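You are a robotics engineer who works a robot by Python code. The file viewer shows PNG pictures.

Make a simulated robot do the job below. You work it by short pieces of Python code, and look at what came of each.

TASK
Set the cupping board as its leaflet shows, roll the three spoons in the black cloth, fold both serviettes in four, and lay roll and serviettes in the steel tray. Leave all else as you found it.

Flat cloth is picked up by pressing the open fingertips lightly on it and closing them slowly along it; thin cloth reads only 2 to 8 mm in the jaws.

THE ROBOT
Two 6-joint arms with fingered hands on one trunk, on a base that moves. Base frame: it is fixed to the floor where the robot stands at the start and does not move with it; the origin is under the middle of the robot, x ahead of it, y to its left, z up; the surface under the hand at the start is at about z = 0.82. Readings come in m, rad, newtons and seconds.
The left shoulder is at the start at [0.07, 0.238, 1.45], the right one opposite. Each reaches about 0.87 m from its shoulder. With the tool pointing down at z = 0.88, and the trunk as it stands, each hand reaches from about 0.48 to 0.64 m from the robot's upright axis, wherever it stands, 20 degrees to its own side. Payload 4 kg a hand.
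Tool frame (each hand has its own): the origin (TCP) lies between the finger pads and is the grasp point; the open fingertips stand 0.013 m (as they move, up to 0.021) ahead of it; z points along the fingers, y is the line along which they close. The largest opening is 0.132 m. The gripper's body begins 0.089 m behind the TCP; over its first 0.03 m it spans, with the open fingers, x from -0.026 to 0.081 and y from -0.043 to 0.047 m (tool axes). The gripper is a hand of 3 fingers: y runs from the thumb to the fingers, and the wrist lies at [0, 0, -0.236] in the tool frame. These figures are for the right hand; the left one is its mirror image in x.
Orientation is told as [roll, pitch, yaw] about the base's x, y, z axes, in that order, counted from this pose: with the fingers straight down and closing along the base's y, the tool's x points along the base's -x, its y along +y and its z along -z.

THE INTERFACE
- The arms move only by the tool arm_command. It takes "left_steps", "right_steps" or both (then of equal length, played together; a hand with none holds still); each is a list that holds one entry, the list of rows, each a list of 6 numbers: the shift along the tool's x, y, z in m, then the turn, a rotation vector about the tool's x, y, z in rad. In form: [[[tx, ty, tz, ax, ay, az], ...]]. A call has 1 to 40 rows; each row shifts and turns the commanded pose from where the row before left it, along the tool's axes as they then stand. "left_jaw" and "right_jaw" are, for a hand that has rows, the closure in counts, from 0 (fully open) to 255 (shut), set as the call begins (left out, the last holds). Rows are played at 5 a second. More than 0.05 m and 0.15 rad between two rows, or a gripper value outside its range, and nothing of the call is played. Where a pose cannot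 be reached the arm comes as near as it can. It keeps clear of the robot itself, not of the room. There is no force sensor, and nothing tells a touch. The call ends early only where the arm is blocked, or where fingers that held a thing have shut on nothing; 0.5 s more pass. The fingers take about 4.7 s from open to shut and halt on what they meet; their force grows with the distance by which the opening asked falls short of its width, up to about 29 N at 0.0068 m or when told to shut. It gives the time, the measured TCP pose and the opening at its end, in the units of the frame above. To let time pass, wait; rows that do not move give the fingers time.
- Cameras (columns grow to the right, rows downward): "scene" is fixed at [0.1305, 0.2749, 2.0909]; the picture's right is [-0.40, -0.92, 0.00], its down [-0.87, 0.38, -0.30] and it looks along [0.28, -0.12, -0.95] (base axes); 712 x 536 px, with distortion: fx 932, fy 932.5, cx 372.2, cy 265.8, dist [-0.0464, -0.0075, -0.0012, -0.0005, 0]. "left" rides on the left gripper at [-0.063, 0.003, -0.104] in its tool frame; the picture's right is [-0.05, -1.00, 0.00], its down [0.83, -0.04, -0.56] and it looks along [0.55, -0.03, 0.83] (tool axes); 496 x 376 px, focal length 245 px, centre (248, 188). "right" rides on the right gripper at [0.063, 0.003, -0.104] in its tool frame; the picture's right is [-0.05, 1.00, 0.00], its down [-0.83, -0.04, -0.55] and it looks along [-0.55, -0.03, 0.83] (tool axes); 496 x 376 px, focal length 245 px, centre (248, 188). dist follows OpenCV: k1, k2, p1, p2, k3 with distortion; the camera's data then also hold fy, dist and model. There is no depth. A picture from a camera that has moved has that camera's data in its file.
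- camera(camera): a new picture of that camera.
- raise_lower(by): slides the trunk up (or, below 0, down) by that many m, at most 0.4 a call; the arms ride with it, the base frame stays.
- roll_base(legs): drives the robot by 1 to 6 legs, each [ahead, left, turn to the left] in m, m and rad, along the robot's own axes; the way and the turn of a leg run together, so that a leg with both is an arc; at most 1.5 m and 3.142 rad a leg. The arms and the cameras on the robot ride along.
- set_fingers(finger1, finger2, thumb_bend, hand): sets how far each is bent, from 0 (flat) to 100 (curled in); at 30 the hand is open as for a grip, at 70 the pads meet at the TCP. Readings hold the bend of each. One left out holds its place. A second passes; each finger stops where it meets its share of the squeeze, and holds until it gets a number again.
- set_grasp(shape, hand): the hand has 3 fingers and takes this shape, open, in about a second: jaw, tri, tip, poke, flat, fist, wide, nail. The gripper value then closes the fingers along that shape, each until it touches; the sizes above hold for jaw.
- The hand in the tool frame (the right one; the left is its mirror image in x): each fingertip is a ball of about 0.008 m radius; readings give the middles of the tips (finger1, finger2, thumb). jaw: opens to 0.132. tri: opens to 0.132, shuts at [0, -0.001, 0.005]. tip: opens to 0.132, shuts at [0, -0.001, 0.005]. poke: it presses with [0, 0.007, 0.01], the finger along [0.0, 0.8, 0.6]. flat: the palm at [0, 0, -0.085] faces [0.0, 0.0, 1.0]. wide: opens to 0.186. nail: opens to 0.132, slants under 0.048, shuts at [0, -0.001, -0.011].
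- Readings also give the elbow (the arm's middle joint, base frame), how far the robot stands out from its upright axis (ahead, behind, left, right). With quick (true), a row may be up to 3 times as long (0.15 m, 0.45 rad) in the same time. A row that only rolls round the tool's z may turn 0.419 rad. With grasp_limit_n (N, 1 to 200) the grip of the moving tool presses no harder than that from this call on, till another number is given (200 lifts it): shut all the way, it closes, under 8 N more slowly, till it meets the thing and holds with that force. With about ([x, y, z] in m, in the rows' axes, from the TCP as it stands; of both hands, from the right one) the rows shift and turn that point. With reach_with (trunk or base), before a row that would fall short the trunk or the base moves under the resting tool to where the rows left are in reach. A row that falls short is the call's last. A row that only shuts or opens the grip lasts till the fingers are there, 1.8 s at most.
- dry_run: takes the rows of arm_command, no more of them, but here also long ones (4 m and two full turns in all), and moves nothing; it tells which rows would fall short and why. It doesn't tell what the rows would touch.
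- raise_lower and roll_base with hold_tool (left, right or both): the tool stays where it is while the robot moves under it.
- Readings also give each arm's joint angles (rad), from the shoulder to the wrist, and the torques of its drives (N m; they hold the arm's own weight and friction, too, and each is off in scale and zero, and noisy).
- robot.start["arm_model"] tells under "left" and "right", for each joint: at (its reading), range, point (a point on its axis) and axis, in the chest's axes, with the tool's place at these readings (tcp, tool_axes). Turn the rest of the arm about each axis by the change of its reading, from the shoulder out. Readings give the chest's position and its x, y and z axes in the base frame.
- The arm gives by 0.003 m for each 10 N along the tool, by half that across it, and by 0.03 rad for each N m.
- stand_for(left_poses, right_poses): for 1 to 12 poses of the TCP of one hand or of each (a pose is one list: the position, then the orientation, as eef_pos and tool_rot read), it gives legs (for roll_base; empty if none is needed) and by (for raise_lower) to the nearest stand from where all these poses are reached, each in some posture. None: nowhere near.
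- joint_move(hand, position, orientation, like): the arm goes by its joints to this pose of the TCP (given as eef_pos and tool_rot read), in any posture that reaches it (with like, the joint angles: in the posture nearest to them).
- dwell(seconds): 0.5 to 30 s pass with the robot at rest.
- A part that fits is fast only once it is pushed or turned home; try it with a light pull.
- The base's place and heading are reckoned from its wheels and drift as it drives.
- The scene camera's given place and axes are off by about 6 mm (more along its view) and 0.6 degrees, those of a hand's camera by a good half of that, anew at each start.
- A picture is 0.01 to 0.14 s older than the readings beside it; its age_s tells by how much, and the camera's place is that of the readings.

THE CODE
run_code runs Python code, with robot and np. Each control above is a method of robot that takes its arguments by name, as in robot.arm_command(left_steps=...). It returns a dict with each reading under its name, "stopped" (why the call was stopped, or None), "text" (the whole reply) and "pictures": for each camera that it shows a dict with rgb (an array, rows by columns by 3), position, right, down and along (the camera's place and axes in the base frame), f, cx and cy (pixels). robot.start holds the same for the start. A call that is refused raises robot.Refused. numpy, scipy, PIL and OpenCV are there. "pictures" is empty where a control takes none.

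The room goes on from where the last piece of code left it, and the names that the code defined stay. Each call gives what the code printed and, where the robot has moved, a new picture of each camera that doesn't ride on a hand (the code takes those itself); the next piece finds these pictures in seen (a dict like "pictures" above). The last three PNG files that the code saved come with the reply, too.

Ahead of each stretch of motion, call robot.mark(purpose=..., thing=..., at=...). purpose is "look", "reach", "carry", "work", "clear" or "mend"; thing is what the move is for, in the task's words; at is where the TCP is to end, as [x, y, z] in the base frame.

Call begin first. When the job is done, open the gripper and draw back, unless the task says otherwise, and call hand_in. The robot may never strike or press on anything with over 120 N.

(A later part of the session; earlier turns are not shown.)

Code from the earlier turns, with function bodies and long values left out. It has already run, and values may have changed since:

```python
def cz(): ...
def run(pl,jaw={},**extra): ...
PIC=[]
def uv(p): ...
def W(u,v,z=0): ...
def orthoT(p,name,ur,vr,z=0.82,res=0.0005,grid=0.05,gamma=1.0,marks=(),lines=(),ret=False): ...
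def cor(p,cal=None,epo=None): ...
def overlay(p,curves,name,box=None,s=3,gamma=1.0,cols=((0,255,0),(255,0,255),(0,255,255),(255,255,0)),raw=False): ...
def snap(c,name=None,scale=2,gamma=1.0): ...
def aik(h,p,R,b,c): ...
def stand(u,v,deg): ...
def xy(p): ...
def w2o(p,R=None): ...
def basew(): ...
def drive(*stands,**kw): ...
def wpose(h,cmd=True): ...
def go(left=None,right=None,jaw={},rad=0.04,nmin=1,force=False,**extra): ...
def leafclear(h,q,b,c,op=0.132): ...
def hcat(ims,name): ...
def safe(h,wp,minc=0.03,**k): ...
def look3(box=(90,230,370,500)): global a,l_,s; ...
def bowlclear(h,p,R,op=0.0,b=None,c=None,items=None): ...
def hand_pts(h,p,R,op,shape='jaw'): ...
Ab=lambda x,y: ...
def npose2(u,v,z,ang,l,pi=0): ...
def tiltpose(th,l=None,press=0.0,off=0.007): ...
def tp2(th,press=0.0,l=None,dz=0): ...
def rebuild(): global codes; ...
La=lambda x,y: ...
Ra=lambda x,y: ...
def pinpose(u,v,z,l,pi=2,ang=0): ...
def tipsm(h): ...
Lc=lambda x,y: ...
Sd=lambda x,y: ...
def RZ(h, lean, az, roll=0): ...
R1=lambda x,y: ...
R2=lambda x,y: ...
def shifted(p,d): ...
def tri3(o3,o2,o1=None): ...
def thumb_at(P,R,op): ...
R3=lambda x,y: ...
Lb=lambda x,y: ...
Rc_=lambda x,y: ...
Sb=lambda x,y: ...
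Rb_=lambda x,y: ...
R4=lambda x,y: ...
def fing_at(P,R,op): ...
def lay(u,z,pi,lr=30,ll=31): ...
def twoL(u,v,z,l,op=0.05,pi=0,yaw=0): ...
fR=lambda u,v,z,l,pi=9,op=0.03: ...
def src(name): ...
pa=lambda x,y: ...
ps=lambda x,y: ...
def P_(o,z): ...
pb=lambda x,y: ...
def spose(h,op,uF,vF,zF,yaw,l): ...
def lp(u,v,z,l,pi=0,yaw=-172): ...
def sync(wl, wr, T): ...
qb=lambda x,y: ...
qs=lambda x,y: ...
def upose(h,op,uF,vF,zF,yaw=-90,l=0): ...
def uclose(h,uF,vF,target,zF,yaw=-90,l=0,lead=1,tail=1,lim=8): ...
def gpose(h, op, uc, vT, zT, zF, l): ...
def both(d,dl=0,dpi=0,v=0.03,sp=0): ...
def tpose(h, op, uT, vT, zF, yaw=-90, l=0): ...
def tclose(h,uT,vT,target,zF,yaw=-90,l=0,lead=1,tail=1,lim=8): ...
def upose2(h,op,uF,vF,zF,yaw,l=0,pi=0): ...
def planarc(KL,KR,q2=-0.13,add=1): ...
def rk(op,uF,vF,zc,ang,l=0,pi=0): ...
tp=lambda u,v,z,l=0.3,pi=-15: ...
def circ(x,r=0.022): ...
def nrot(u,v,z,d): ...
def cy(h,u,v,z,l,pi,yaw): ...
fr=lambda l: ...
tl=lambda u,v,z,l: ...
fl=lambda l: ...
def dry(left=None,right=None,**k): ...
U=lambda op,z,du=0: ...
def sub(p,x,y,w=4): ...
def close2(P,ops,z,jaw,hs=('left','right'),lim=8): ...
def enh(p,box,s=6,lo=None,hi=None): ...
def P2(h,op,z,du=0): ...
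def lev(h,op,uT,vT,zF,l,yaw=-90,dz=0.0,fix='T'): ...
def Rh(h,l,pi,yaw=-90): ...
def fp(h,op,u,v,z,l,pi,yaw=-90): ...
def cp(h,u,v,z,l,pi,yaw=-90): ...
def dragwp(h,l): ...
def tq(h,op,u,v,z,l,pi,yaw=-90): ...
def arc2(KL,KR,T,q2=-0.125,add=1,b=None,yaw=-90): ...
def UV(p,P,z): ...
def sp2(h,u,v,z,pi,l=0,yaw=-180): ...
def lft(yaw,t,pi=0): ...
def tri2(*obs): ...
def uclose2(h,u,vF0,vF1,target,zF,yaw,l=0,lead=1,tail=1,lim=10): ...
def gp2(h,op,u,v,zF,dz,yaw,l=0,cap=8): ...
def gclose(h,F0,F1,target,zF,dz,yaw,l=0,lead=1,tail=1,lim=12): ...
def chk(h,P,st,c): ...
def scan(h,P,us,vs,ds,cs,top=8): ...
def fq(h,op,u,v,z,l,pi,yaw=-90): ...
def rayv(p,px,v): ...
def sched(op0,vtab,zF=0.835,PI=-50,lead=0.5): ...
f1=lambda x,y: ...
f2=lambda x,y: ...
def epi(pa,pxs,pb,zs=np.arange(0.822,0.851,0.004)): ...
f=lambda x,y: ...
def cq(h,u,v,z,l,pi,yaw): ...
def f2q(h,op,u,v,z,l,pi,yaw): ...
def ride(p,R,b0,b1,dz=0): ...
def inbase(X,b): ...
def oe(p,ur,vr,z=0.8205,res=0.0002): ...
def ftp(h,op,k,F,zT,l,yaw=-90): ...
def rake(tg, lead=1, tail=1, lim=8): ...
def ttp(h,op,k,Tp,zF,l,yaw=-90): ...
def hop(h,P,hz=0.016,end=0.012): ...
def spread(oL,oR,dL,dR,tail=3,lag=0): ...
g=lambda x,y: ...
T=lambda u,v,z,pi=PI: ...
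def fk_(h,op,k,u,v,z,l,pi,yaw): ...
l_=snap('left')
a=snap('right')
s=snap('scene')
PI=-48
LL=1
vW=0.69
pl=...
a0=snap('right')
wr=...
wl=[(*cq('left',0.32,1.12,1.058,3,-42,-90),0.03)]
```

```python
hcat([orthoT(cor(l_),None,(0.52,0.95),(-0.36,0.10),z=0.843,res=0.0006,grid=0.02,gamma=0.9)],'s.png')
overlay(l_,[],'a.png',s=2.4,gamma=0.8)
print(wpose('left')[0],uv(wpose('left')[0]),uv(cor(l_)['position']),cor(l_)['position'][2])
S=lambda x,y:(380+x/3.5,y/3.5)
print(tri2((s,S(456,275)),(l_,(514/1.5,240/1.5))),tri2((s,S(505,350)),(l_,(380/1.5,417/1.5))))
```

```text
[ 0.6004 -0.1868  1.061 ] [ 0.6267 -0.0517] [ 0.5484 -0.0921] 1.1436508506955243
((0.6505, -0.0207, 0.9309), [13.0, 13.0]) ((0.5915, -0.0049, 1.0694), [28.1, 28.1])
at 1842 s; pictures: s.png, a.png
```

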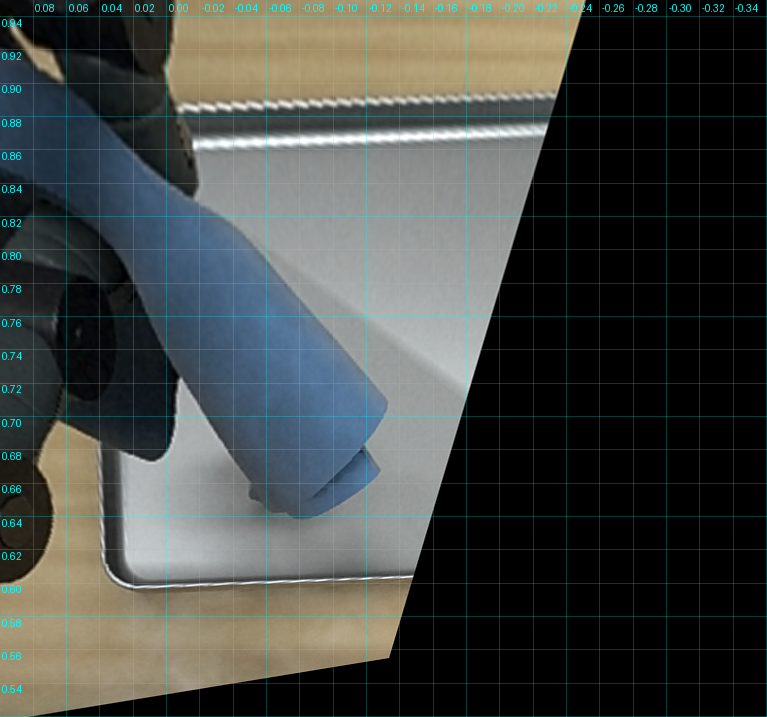

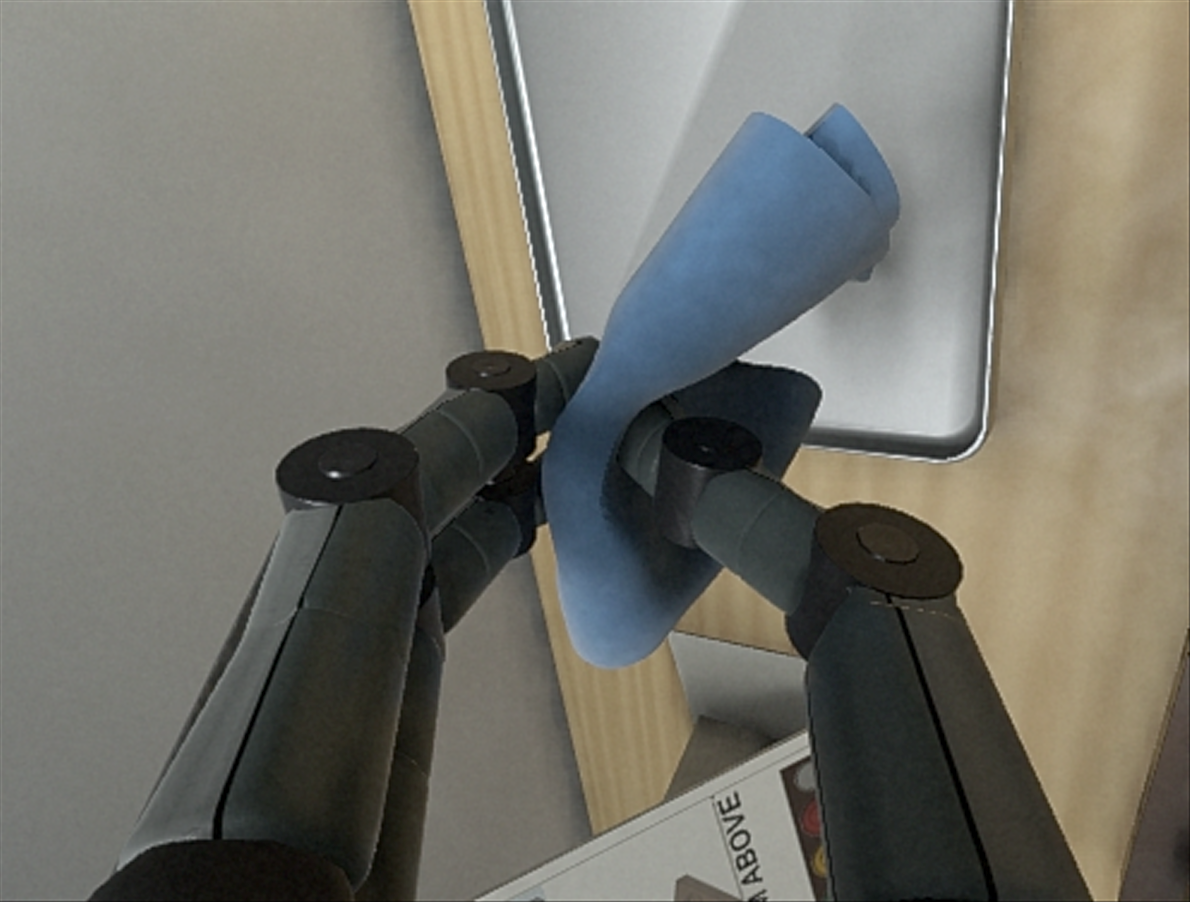

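```python
Y=-88; vB=-0.052
KK=[(0.76,vB,1.015,1,-48,Y),(0.846,vB,0.968,0,-52,Y),(0.832,vB,0.94,0,-53,Y),(0.803,vB,0.912,0,-54,Y)]
K2=[(0.777,vB,0.88,0,-52,Y),(0.762,vB,0.849,0,-46,Y)]
print(chk('left',[cq('left',*k) for k in KK+K2],None,cz()),[bowlclear('left',*cq('left',*k),0.0) for k in K2])
robot.mark(purpose='carry',thing='blue serviette',at=[float(x) for x in w2o(W(0.762,vB,0.849))])
wl=[(*cq('left',*k),v) for k,v in zip(KK,(0.12,0.1,0.05,0.05))]
safe('left',wl,0.03,op=0,rad=0.012); go(left=wl,rad=0.012)
look3((420,0,712,200))
overlay(l_,[],'a.png',s=2.4,gamma=0.8)
```

```text
[(-0.04, 0.79), (0.0, 1.19), (-0.0, 1.14), (-0.02, 1.14), (-0.03, 1.11), (-0.03, 1.04)] [(0.225, 'fore2'), (0.222, 'fore2')]
left rows 18 margin 0.14 leaflet (0.215, 'hand', [0.799, -0.052])
  left at [ 0.7967 -0.1508  0.9159] err mm [-0.2  1.5  1.2] deg 0.30 open 0.0 bend [70.0, 70.0, 70.0] cz 1.4559
pic right 1265
pic left 1266
pic scene 1267
at 1847 s; pictures: scene, s.png, a.png
```

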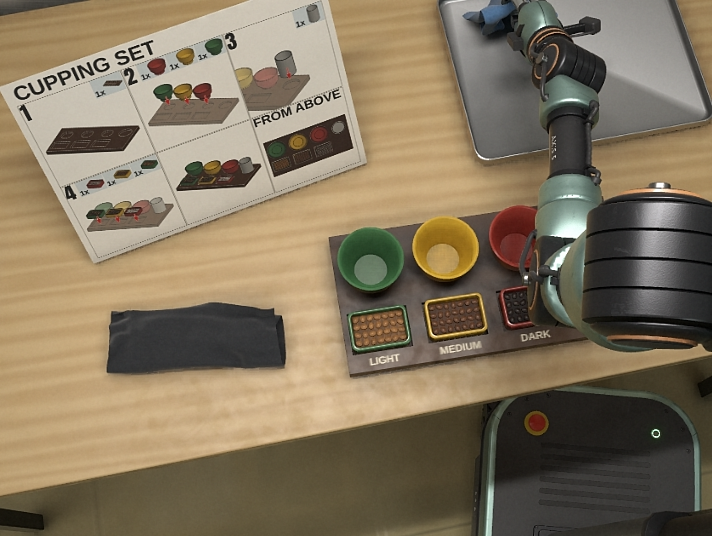

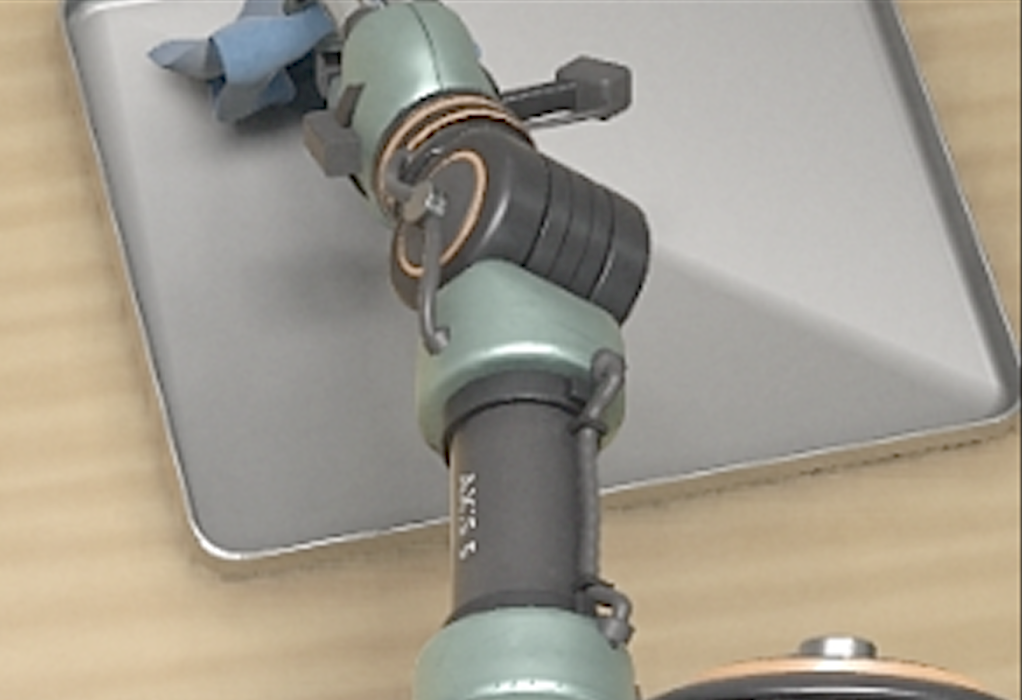

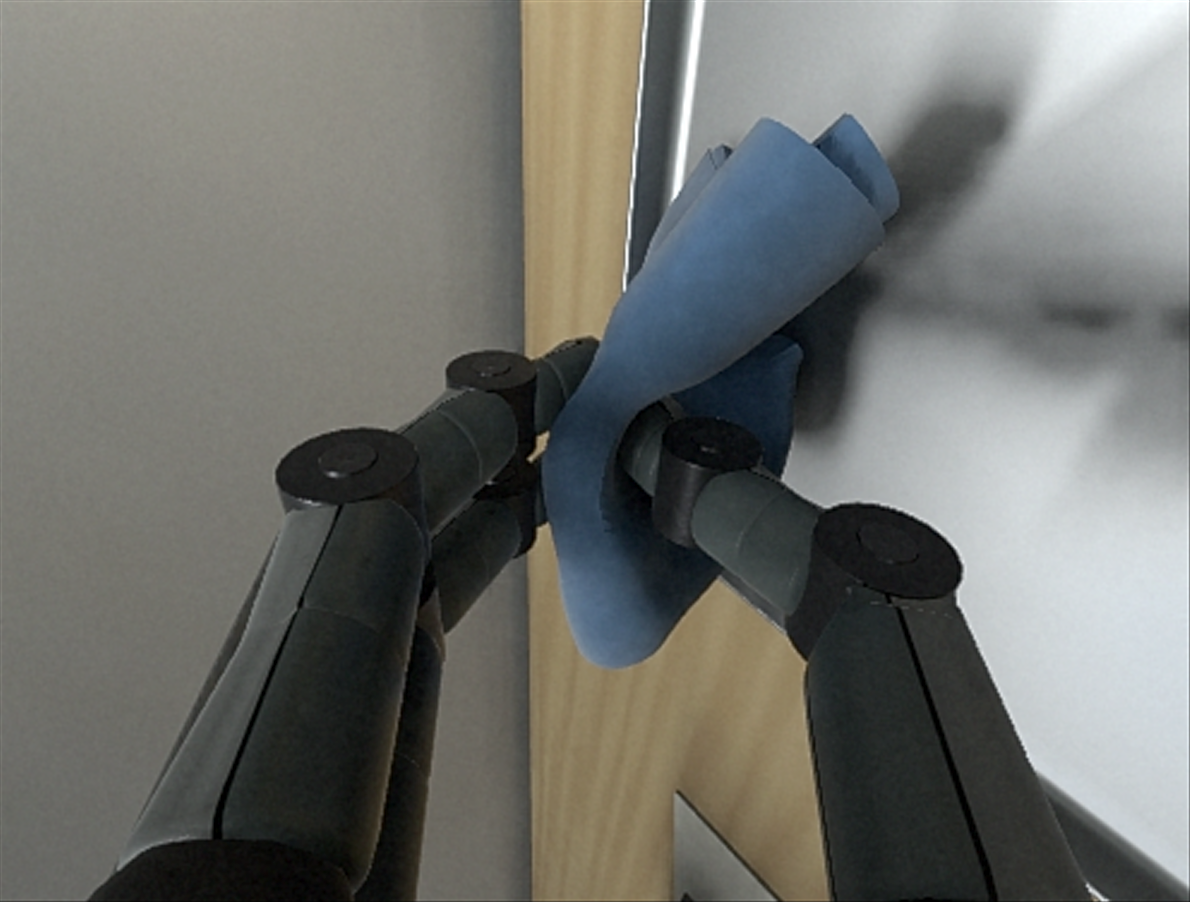

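```python
S=lambda x,y:(420+x/3.5,y/3.5)
for z in (0.823,0.835,0.85): print(z,UV(l_,[f(802,347),f(722,147)],z),UV(s,[S(292,97),S(148,57),S(222,122)],z))
hcat([overlay(s,[],None,box=(450,0,540,60),s=9,gamma=0.7),overlay(l_,[],None,box=(250,110,370,250),s=4.5,gamma=0.55)],'a.png')
```

```text
0.823 [(0.82, -0.042), (0.869, -0.092)] [(0.809, -0.06), (0.841, -0.002), (0.802, -0.027)]
0.835 [(0.813, -0.048), (0.858, -0.094)] [(0.802, -0.057), (0.834, 0.001), (0.795, -0.024)]
0.85 [(0.804, -0.055), (0.844, -0.096)] [(0.793, -0.053), (0.825, 0.005), (0.787, -0.02)]
at 1847 s; pictures: a.png
```

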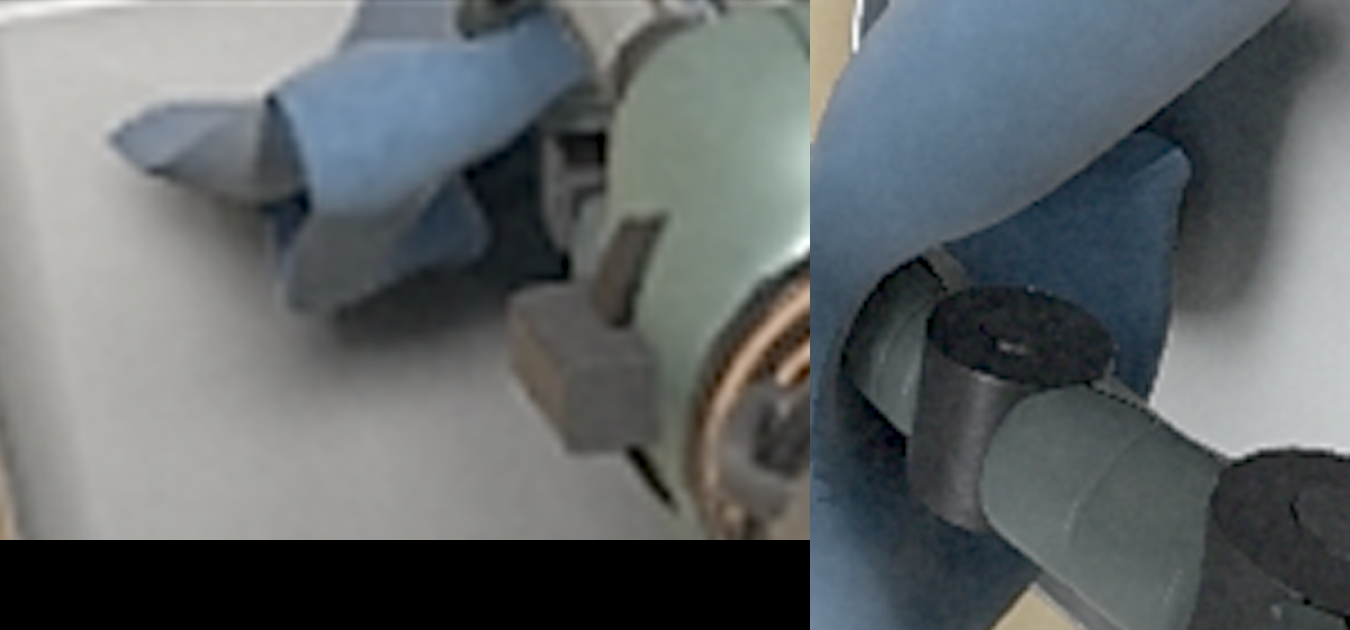

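```python
def side(h,u,yo=0,l=0):
    m=lambda v:(v if h=='left' else -0.292-v); y=(2+yo if h=='left' else -178-yo)
    return [cq(h,u,m(v),z,l,pi,y) for v,z,pi in ((-0.11,0.97,40),(-0.09,0.935,40),(-0.06,0.905,38),(-0.035,0.875,35),(-0.022,0.85,30),(0.01,0.87,22))]
for st in [(0.104,-0.165,-14.4),(0.16,-0.16,-14),(0.2,-0.16,-12),(0.22,-0.15,-8),(0.22,-0.146,0)]:
  for c_ in (1.456,1.40):
    for yo,l in ((0,0),(0,10),(12,0)):
        P=side('left',0.795,yo,l); r=chk('left',P,st,c_)
        if None in r: print(st,c_,yo,l,'unreachable',[i for i,x in enumerate(r) if x is None]); continue
        b=np.array(stand(*st)); print(st,c_,yo,l,'q2 %.2f m %.2f'%(min(x[0] for x in r),min(x[1] for x in r)),min(leafclear('left',aik('left',*p,b,c_),b,c_,0.03) for p in P))
```

```text
(0.104, -0.165, -14.4) 1.456 0 0 unreachable [1, 2, 3, 4, 5]
(0.104, -0.165, -14.4) 1.456 0 10 unreachable [3, 4]
(0.104, -0.165, -14.4) 1.456 12 0 unreachable [2, 3, 4, 5]
(0.104, -0.165, -14.4) 1.4 0 0 unreachable [3, 4, 5]
(0.104, -0.165, -14.4) 1.4 0 10 q2 0.25 m 0.58 (0.065, 'wrist')
(0.104, -0.165, -14.4) 1.4 12 0 q2 0.25 m 0.32 (0.067, 'wrist')
(0.16, -0.16, -14) 1.456 0 0 unreachable [4]
(0.16, -0.16, -14) 1.456 0 10 q2 0.22 m 0.71 (0.065, 'wrist')
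(0.16, -0.16, -14) 1.456 12 0 q2 0.22 m 0.57 (0.066, 'wrist')
(0.16, -0.16, -14) 1.4 0 0 q2 0.25 m 0.46 (0.061, 'wrist')
(0.16, -0.16, -14) 1.4 0 10 q2 0.25 m 0.61 (0.065, 'wrist')
(0.16, -0.16, -14) 1.4 12 0 q2 0.25 m 0.56 (0.065, 'wrist')
(0.2, -0.16, -12) 1.456 0 0 q2 0.18 m 0.54 (0.063, 'wrist')
(0.2, -0.16, -12) 1.456 0 10 q2 0.18 m 0.69 (0.065, 'wrist')
(0.2, -0.16, -12) 1.456 12 0 q2 0.18 m 0.65 (0.066, 'wrist')
(0.2, -0.16, -12) 1.4 0 0 q2 0.21 m 0.42 (0.06, 'wrist')
(0.2, -0.16, -12) 1.4 0 10 q2 0.20 m 0.57 (0.064, 'wrist')
(0.2, -0.16, -12) 1.4 12 0 q2 0.20 m 0.53 (0.064, 'wrist')
(0.22, -0.15, -8) 1.456 0 0 q2 0.08 m 0.51 (0.062, 'wrist')
(0.22, -0.15, -8) 1.456 0 10 q2 0.06 m 0.65 (0.065, 'wrist')
(0.22, -0.15, -8) 1.456 12 0 q2 0.06 m 0.61 (0.066, 'wrist')
(0.22, -0.15, -8) 1.4 0 0 q2 0.08 m 0.38 (0.061, 'wrist')
(0.22, -0.15, -8) 1.4 0 10 q2 0.07 m 0.52 (0.065, 'wrist')
(0.22, -0.15, -8) 1.4 12 0 q2 0.07 m 0.48 (0.065, 'wrist')
(0.22, -0.146, 0) 1.456 0 0 unreachable [4]
(0.22, -0.146, 0) 1.456 0 10 q2 -0.11 m 0.63 (0.066, 'wrist')
(0.22, -0.146, 0) 1.456 12 0 q2 -0.11 m 0.60 (0.067, 'wrist')
(0.22, -0.146, 0) 1.4 0 0 q2 -0.10 m 0.37 (0.063, 'wrist')
(0.22, -0.146, 0) 1.4 0 10 q2 -0.13 m 0.49 (0.066, 'wrist')
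(0.22, -0.146, 0) 1.4 12 0 q2 -0.12 m 0.45 (0.066, 'wrist')
at 1847 s; pictures: none, as the robot has not moved
```

```python
stT=stand(0.225,-0.146,0)
KK=[(0.81,vB,0.96,0,-50,Y),(0.79,-0.065,0.995,10,-28,-65),(0.765,-0.085,1.0,20,15,-25),(0.76,-0.095,1.0,15,40,0)]
print(chk('left',[cq('left',*k) for k in KK],None,cz()))
PL=cq('left',*KK[-1])
for t in np.linspace(0,1,4):
    b=basew()*(1-t)+np.array(stT)*t; q=aik('left',*PL,b,cz()); P=ride(*wpose('right'),basew(),b)
    print(q.round(2),leafclear('left',q,b,cz(),0.0),uv(P[0]).round(3))
robot.mark(purpose='mend',thing='blue serviette (lay it hollow side up)',at=[float(x) for x in w2o(W(0.795,-0.022,0.85))])
wl=[(*cq('left',*k),v) for k,v in zip(KK,(0.08,0.08,0.06,0.05))]
safe('left',wl,0.04,op=0,rad=0.015); go(left=wl,rad=0.015)
drive(stT,hold_tool='left')
look3((420,0,712,200))
hcat([orthoT(cor(k),None,(0.55,0.95),(-0.38,0.10),z=0.843,res=0.0007,grid=0.02,gamma=0.9) for k in (l_,a)],'b.png')
```

```text
[(-0.01, 1.16), (-0.02, 0.72), (0.18, 0.53), (0.28, 0.74)]
[ 0.36  0.28  0.    1.29  0.9  -1.27  1.77] (0.146, 'wrist') [ 0.511 -0.512]
[ 0.31  0.16  0.    1.4   0.8  -1.33  1.77] (0.147, 'wrist') [ 0.579 -0.471]
[ 0.25  0.03  0.    1.49  0.68 -1.39  1.74] (0.147, 'wrist') [ 0.644 -0.427]
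[ 0.18 -0.11  0.    1.58  0.57 -1.45  1.69] (0.147, 'wrist') [ 0.706 -0.381]
left rows 21 margin 0.15 leaflet (0.146, 'wrist', [0.759, -0.092])
  left at [ 0.7515 -0.1843  1.0038] err mm [0.3 1.8 0.4] deg 0.26 open 0.0 bend [71.0, 70.0, 70.0] cz 1.4559
legs [[0.119 0.034 0.251]] stopped None now [ 0.229  -0.1437] deg -0.1 ep 55 t 1854.9
pic right 1268
pic left 1269
pic scene 1270
at 1855 s; pictures: scene, a.png, s.png, b.png
```

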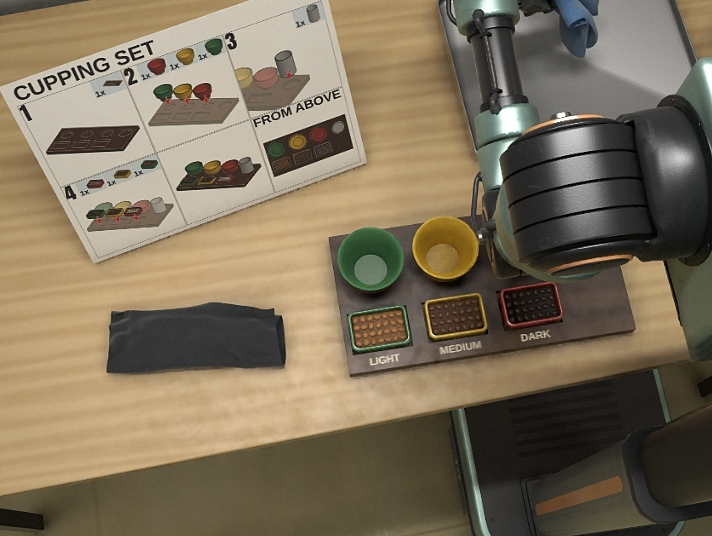

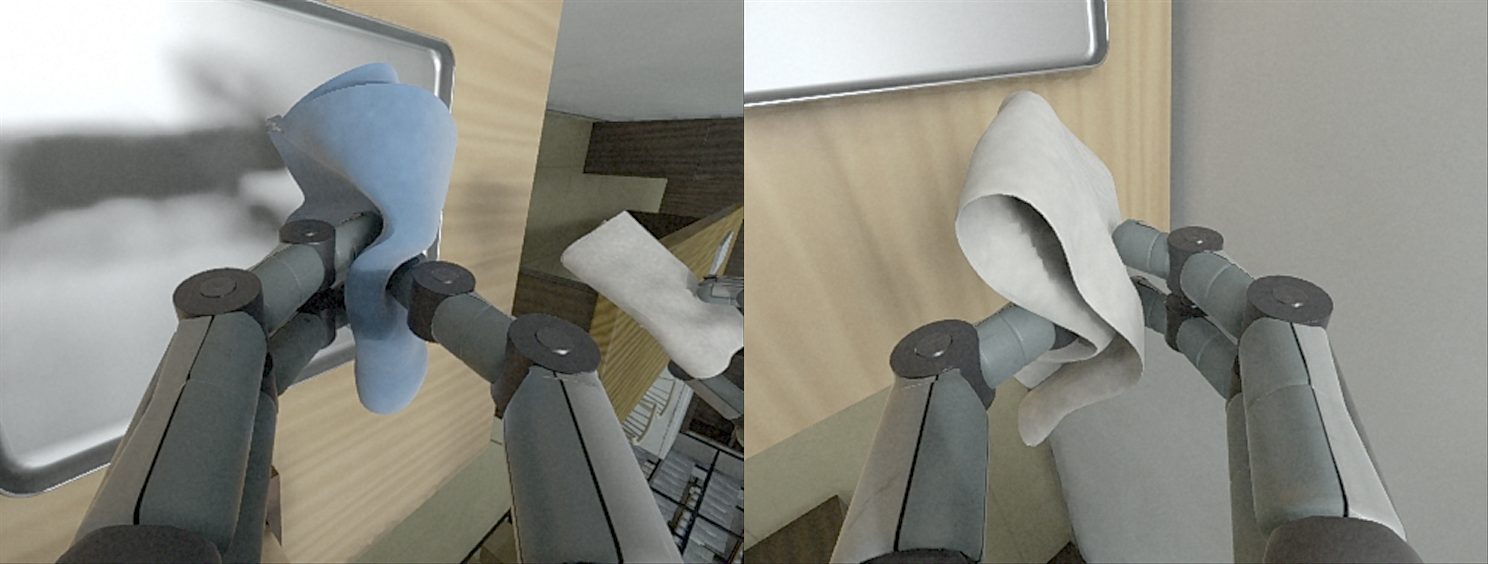

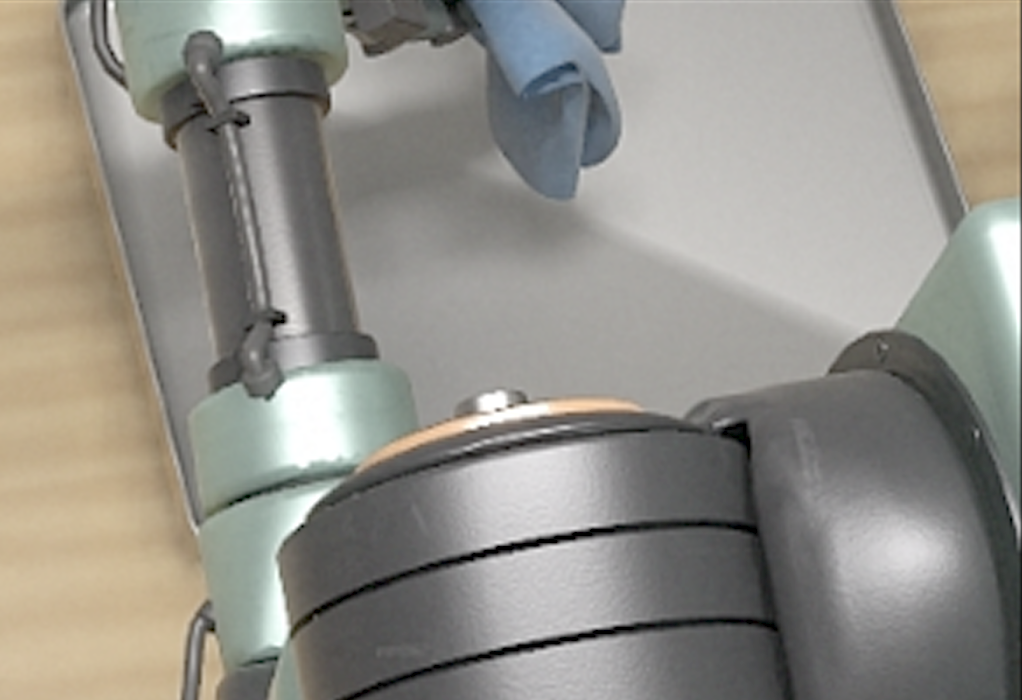

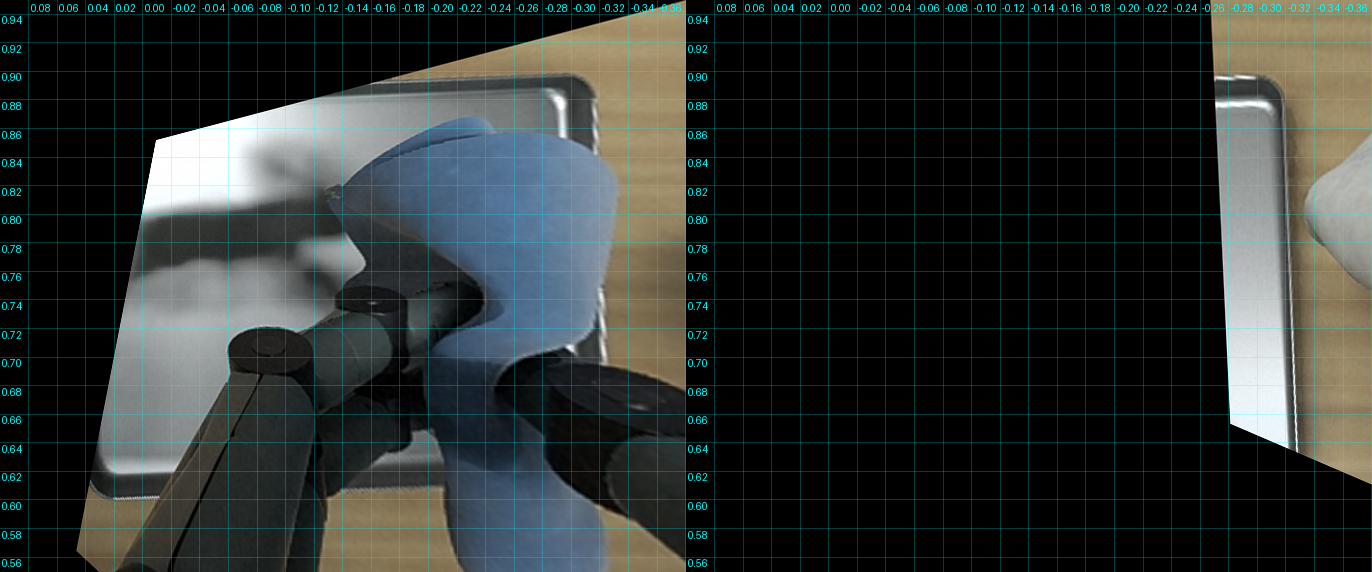

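```python
uB=0.797
KK=[(uB,-0.10,0.965,10,40,2),(uB,-0.094,0.935,9,38,2),(uB,-0.066,0.918,9,35,2),(uB,-0.042,0.90,8,33,2)]
print(chk('left',[cq('left',*k) for k in KK],None,cz()))
robot.mark(purpose='carry',thing='blue serviette',at=[float(x) for x in w2o(W(uB,-0.022,0.85))])
wl=[(*cq('left',*k),v) for k,v in zip(KK,(0.07,0.05,0.05,0.05))]
safe('left',wl,0.04,op=0,rad=0.008); go(left=wl,rad=0.008)
look3((440,0,680,160))
overlay(l_,[],'a.png',s=2.4,gamma=0.7)
```

```text
[(-0.1, 0.63), (-0.09, 0.68), (-0.05, 0.7), (-0.01, 0.71)]
left rows 14 margin 0.07 leaflet (0.082, 'wrist', [0.796, -0.04])
  left at [ 0.7967 -0.1396  0.9036] err mm [ 0.9 -0.2 -0.2] deg 0.37 open 0.0 bend [71.0, 70.0, 70.0] cz 1.456
pic right 1271
pic left 1272
pic scene 1273
at 1859 s; pictures: scene, s.png, a.png
```

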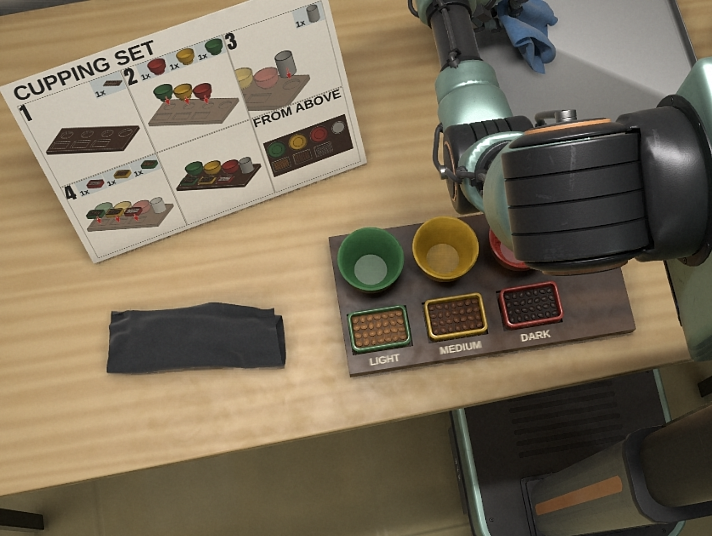

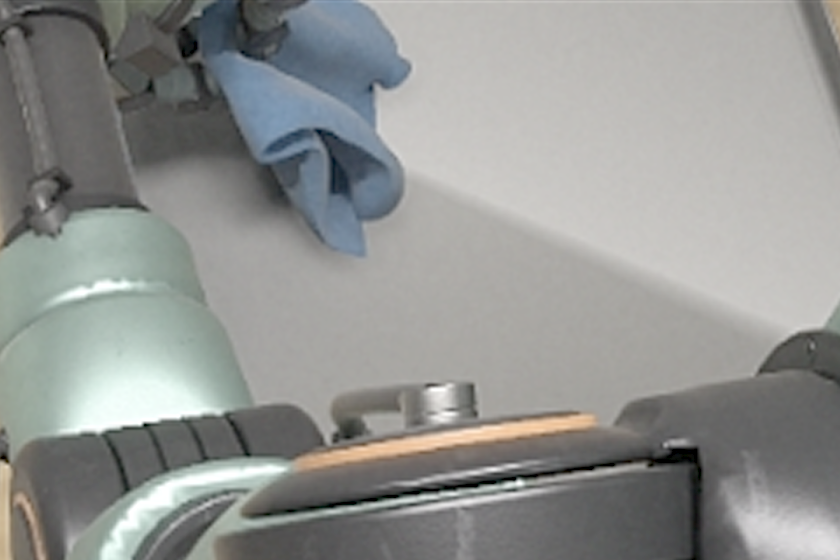

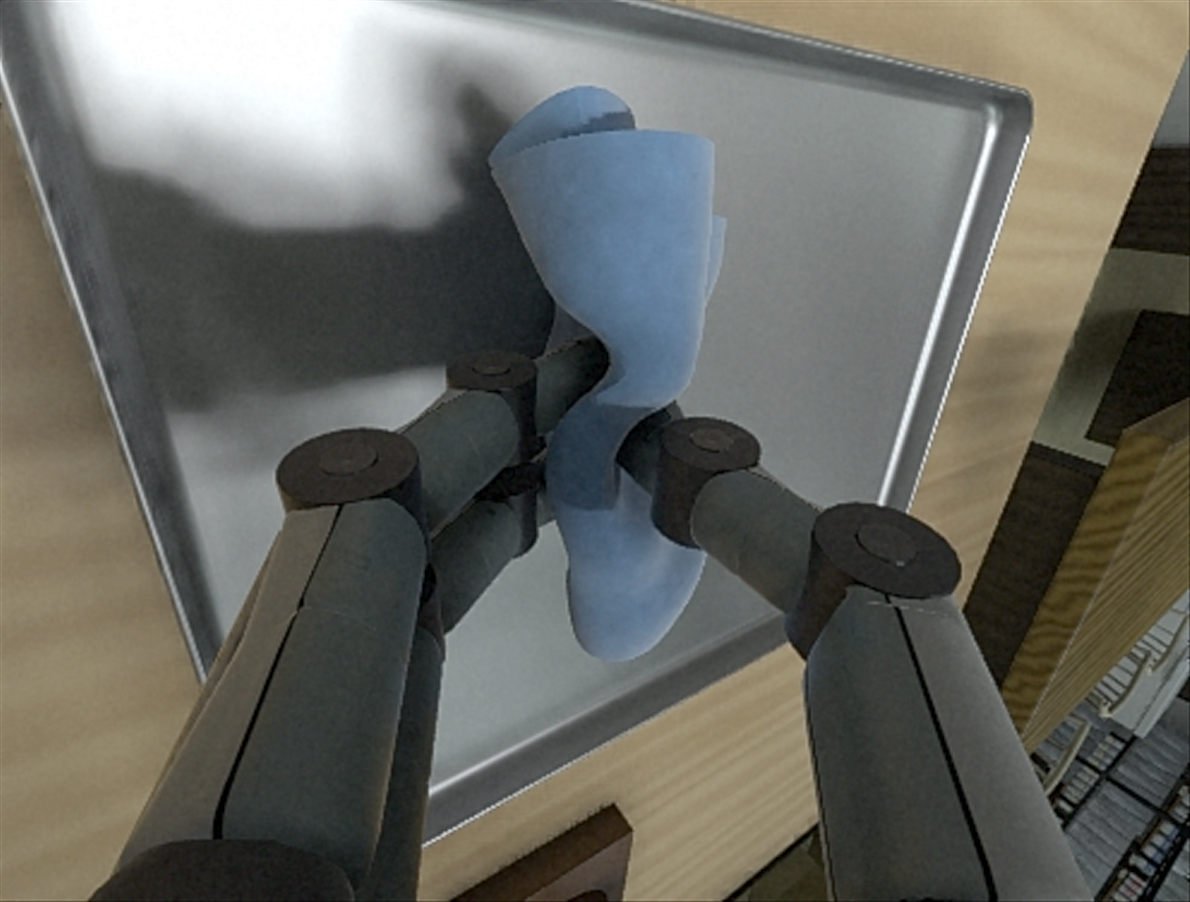

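```python
ims=[snap('scene') for _ in range(4)]
m=dict(ims[0]); m['rgb']=np.mean([k['rgb'].astype(float) for k in ims],0).astype(np.uint8)
hcat([overlay(m,[],None,box=(485,0,570,85),s=9,gamma=0.9),overlay(PIC[1270],[],None,box=(545,0,630,85),s=9,gamma=0.9)],'a.png')
```

```text
pic scene 1274
pic scene 1275
pic scene 1276
pic scene 1277
at 1859 s; pictures: a.png
```

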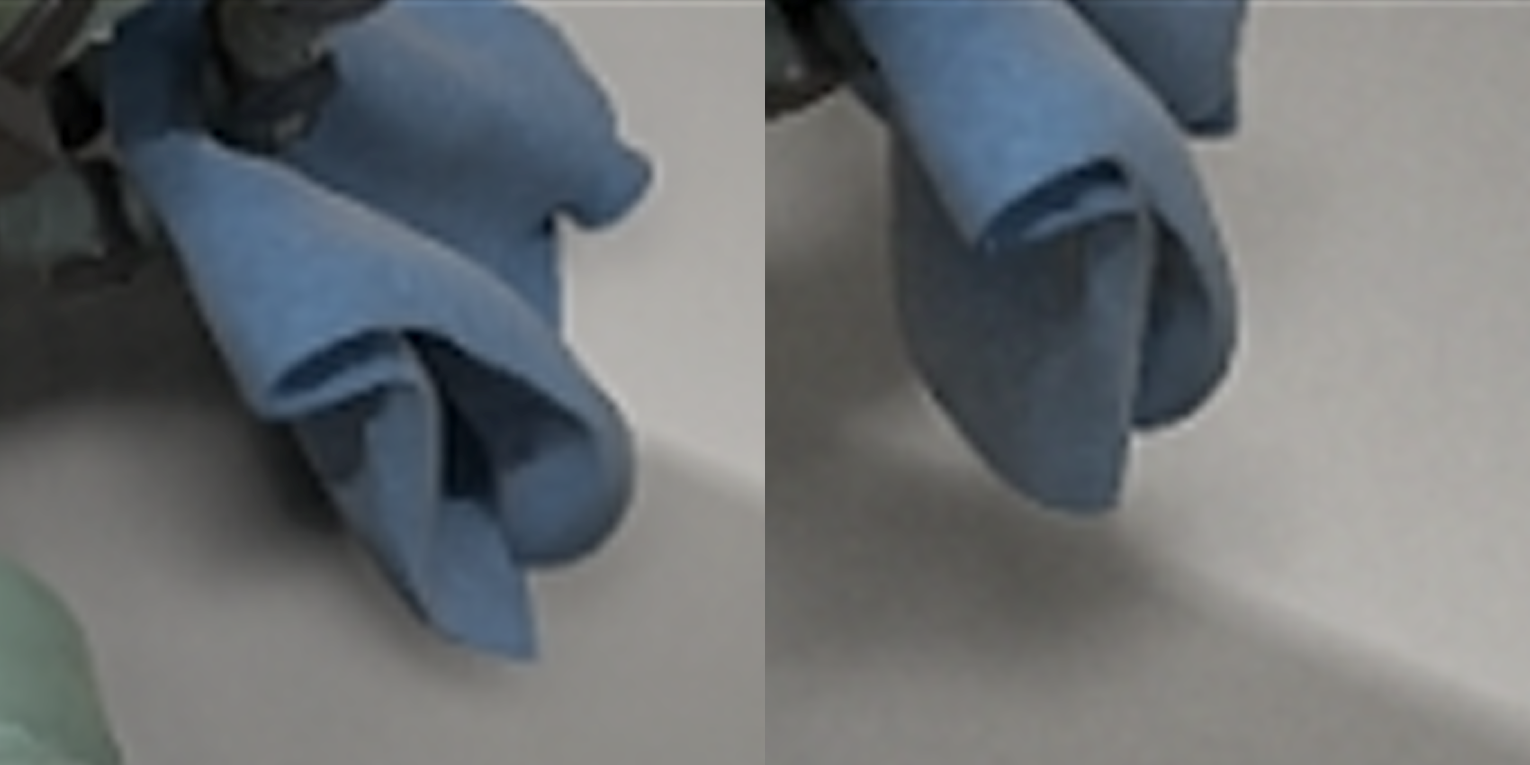

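```python
KK=[(uB,-0.034,0.922,8,25,2),(uB-0.002,-0.022,0.922,8,12,2),(uB-0.002,-0.016,0.905,8,12,2)]
print(chk('left',[cq('left',*k) for k in KK],None,cz()))
wl=[(*cq('left',*k),0.035) for k in KK]
safe('left',wl,0.04,op=0,rad=0.005); go(left=wl[:2],rad=0.005)
s1=snap('scene'); l1=snap('left')
go(left=wl[2:]); s2=snap('scene'); l2=snap('left')
hcat([overlay(k,[],None,box=(470,0,570,90),s=7.5,gamma=0.9) for k in (s1,s2)],'s.png')
hcat([overlay(k,[],None,s=1.5,gamma=0.7) for k in (l1,l2)],'a.png')
```

```text
[(-0.06, 0.61), (-0.15, 0.56), (-0.13, 0.61)]
left rows 9 margin 0.03 leaflet (0.087, 'wrist', [0.796, -0.038])
  left at [ 0.7973 -0.1204  0.9265] err mm [0.8 0.4 0. ] deg 0.05 open 0.0 bend [71.0, 70.0, 70.0] cz 1.456
pic scene 1278
pic left 1279
  left at [ 0.7979 -0.1157  0.909 ] err mm [ 0.6 -0.8 -0.5] deg 0.05 open 0.0 bend [71.0, 70.0, 70.0] cz 1.456
pic scene 1280
pic left 1281
at 1862 s; pictures: scene, s.png, a.png
```

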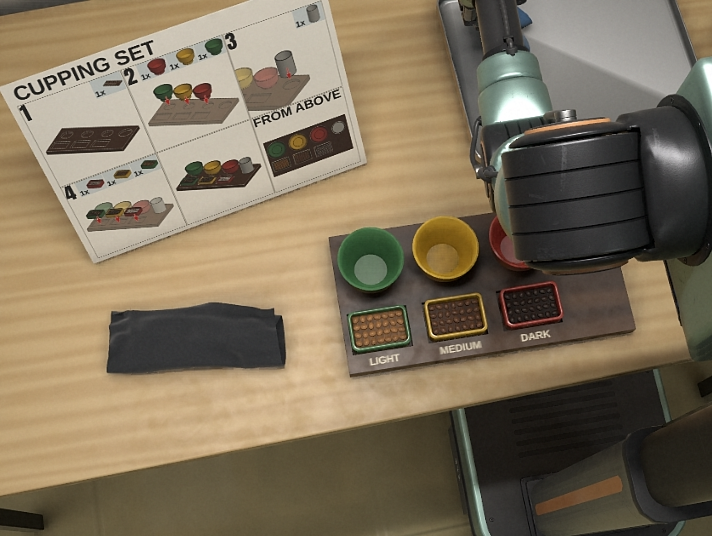

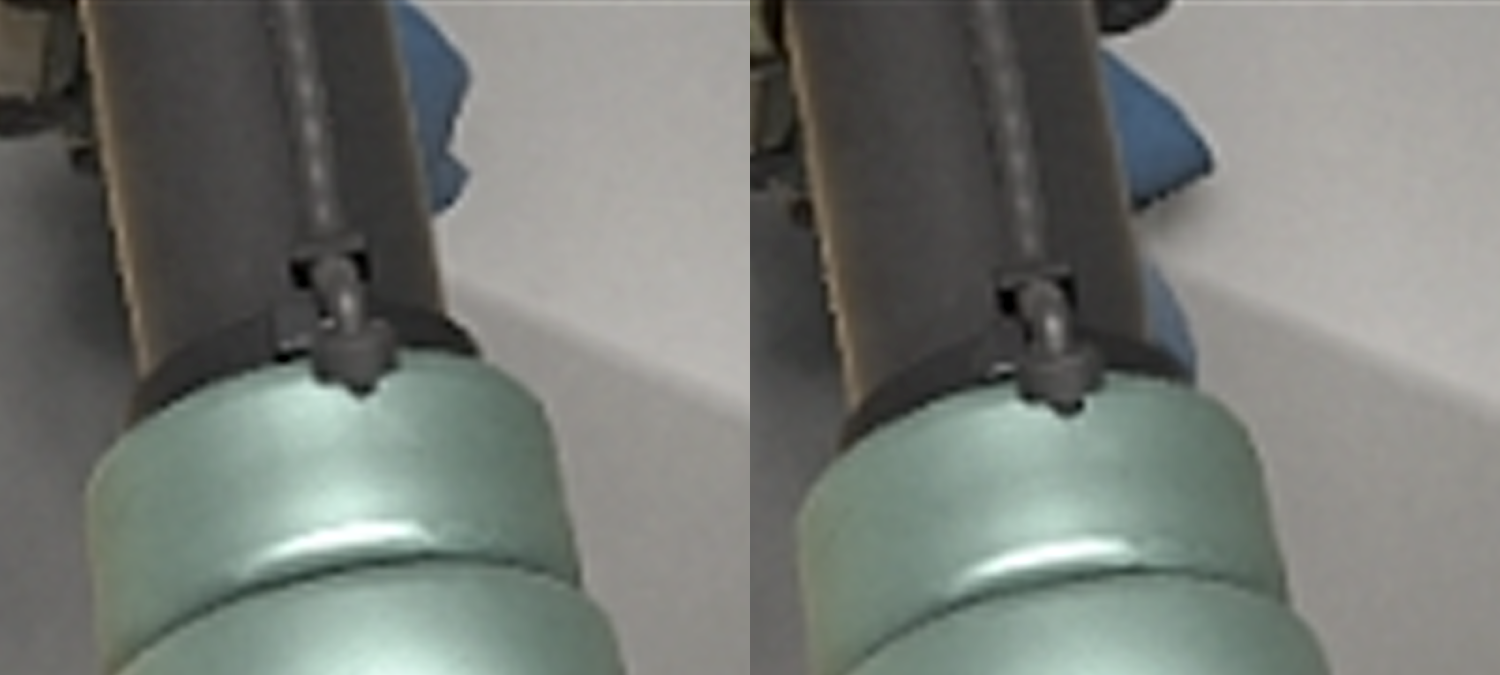

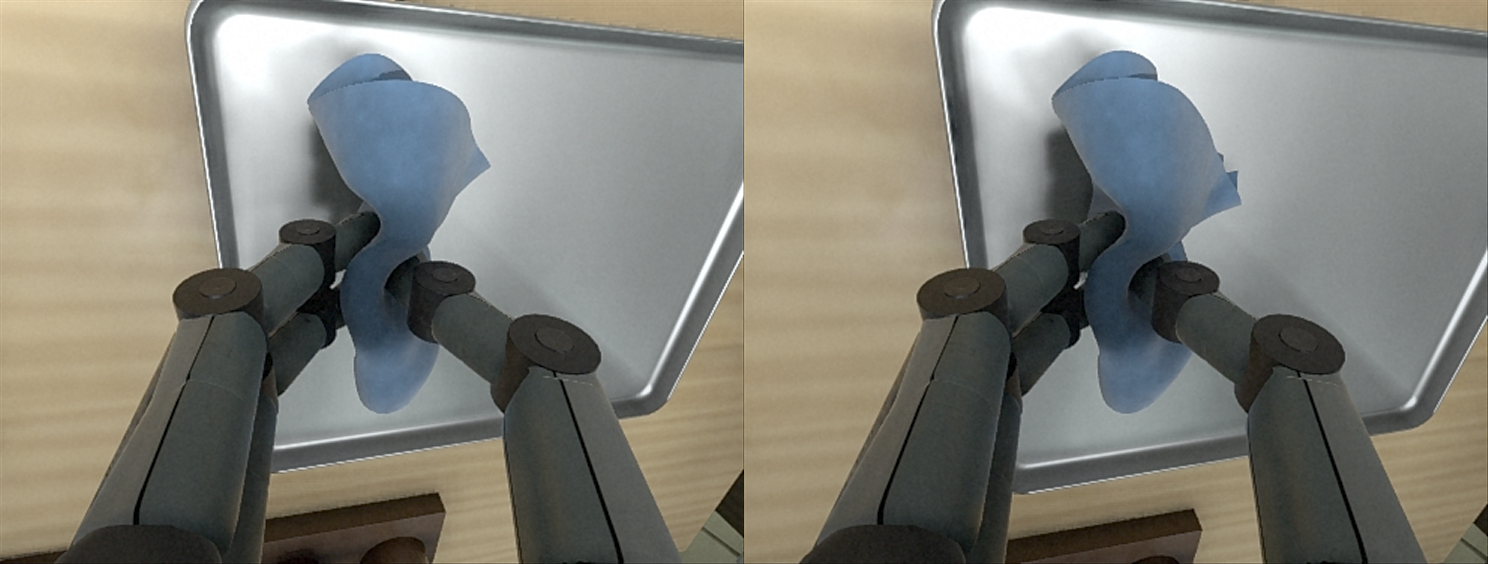

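```python
KK=[(uB-0.002,-0.011,0.88,8,22,2),(uB-0.002,-0.014,0.853,7,32,2)]
P=[cq('left',*k) for k in KK]; print(chk('left',P,None,cz()))
H=hand_pts('left',*P[-1],0.0); print([(round(float(uv(x)[1]),3),round(float(x[2]),3)) for x in H[12:24]])
wl=[(*p,0.035) for p in P]
safe('left',wl,0.04,op=0,rad=0.005); go(left=wl,rad=0.005)
s2=snap('scene'); l2=snap('left')
overlay(s2,[],'s.png',box=(450,0,600,110),s=7.5,gamma=0.9)
overlay(l2,[],'a.png',s=2.4,gamma=0.7)
```

```text
[(-0.03, 0.72), (0.03, 0.74)]
[(-0.009, 0.847), (-0.0, 0.849), (0.008, 0.851), (0.017, 0.854), (0.017, 0.854), (0.028, 0.859), (0.039, 0.864), (0.051, 0.869), (0.051, 0.869), (0.054, 0.884), (0.058, 0.899), (0.062, 0.914)]
left rows 9 margin 0.06 leaflet (0.053, 'wrist', [0.794, -0.012])
  left at [ 0.7991 -0.1112  0.8568] err mm [ 1.2  0.2 -0.1] deg 0.28 open 0.0 bend [71.0, 70.0, 70.0] cz 1.456
pic scene 1282
pic left 1283
at 1864 s; pictures: scene, s.png, a.png
```

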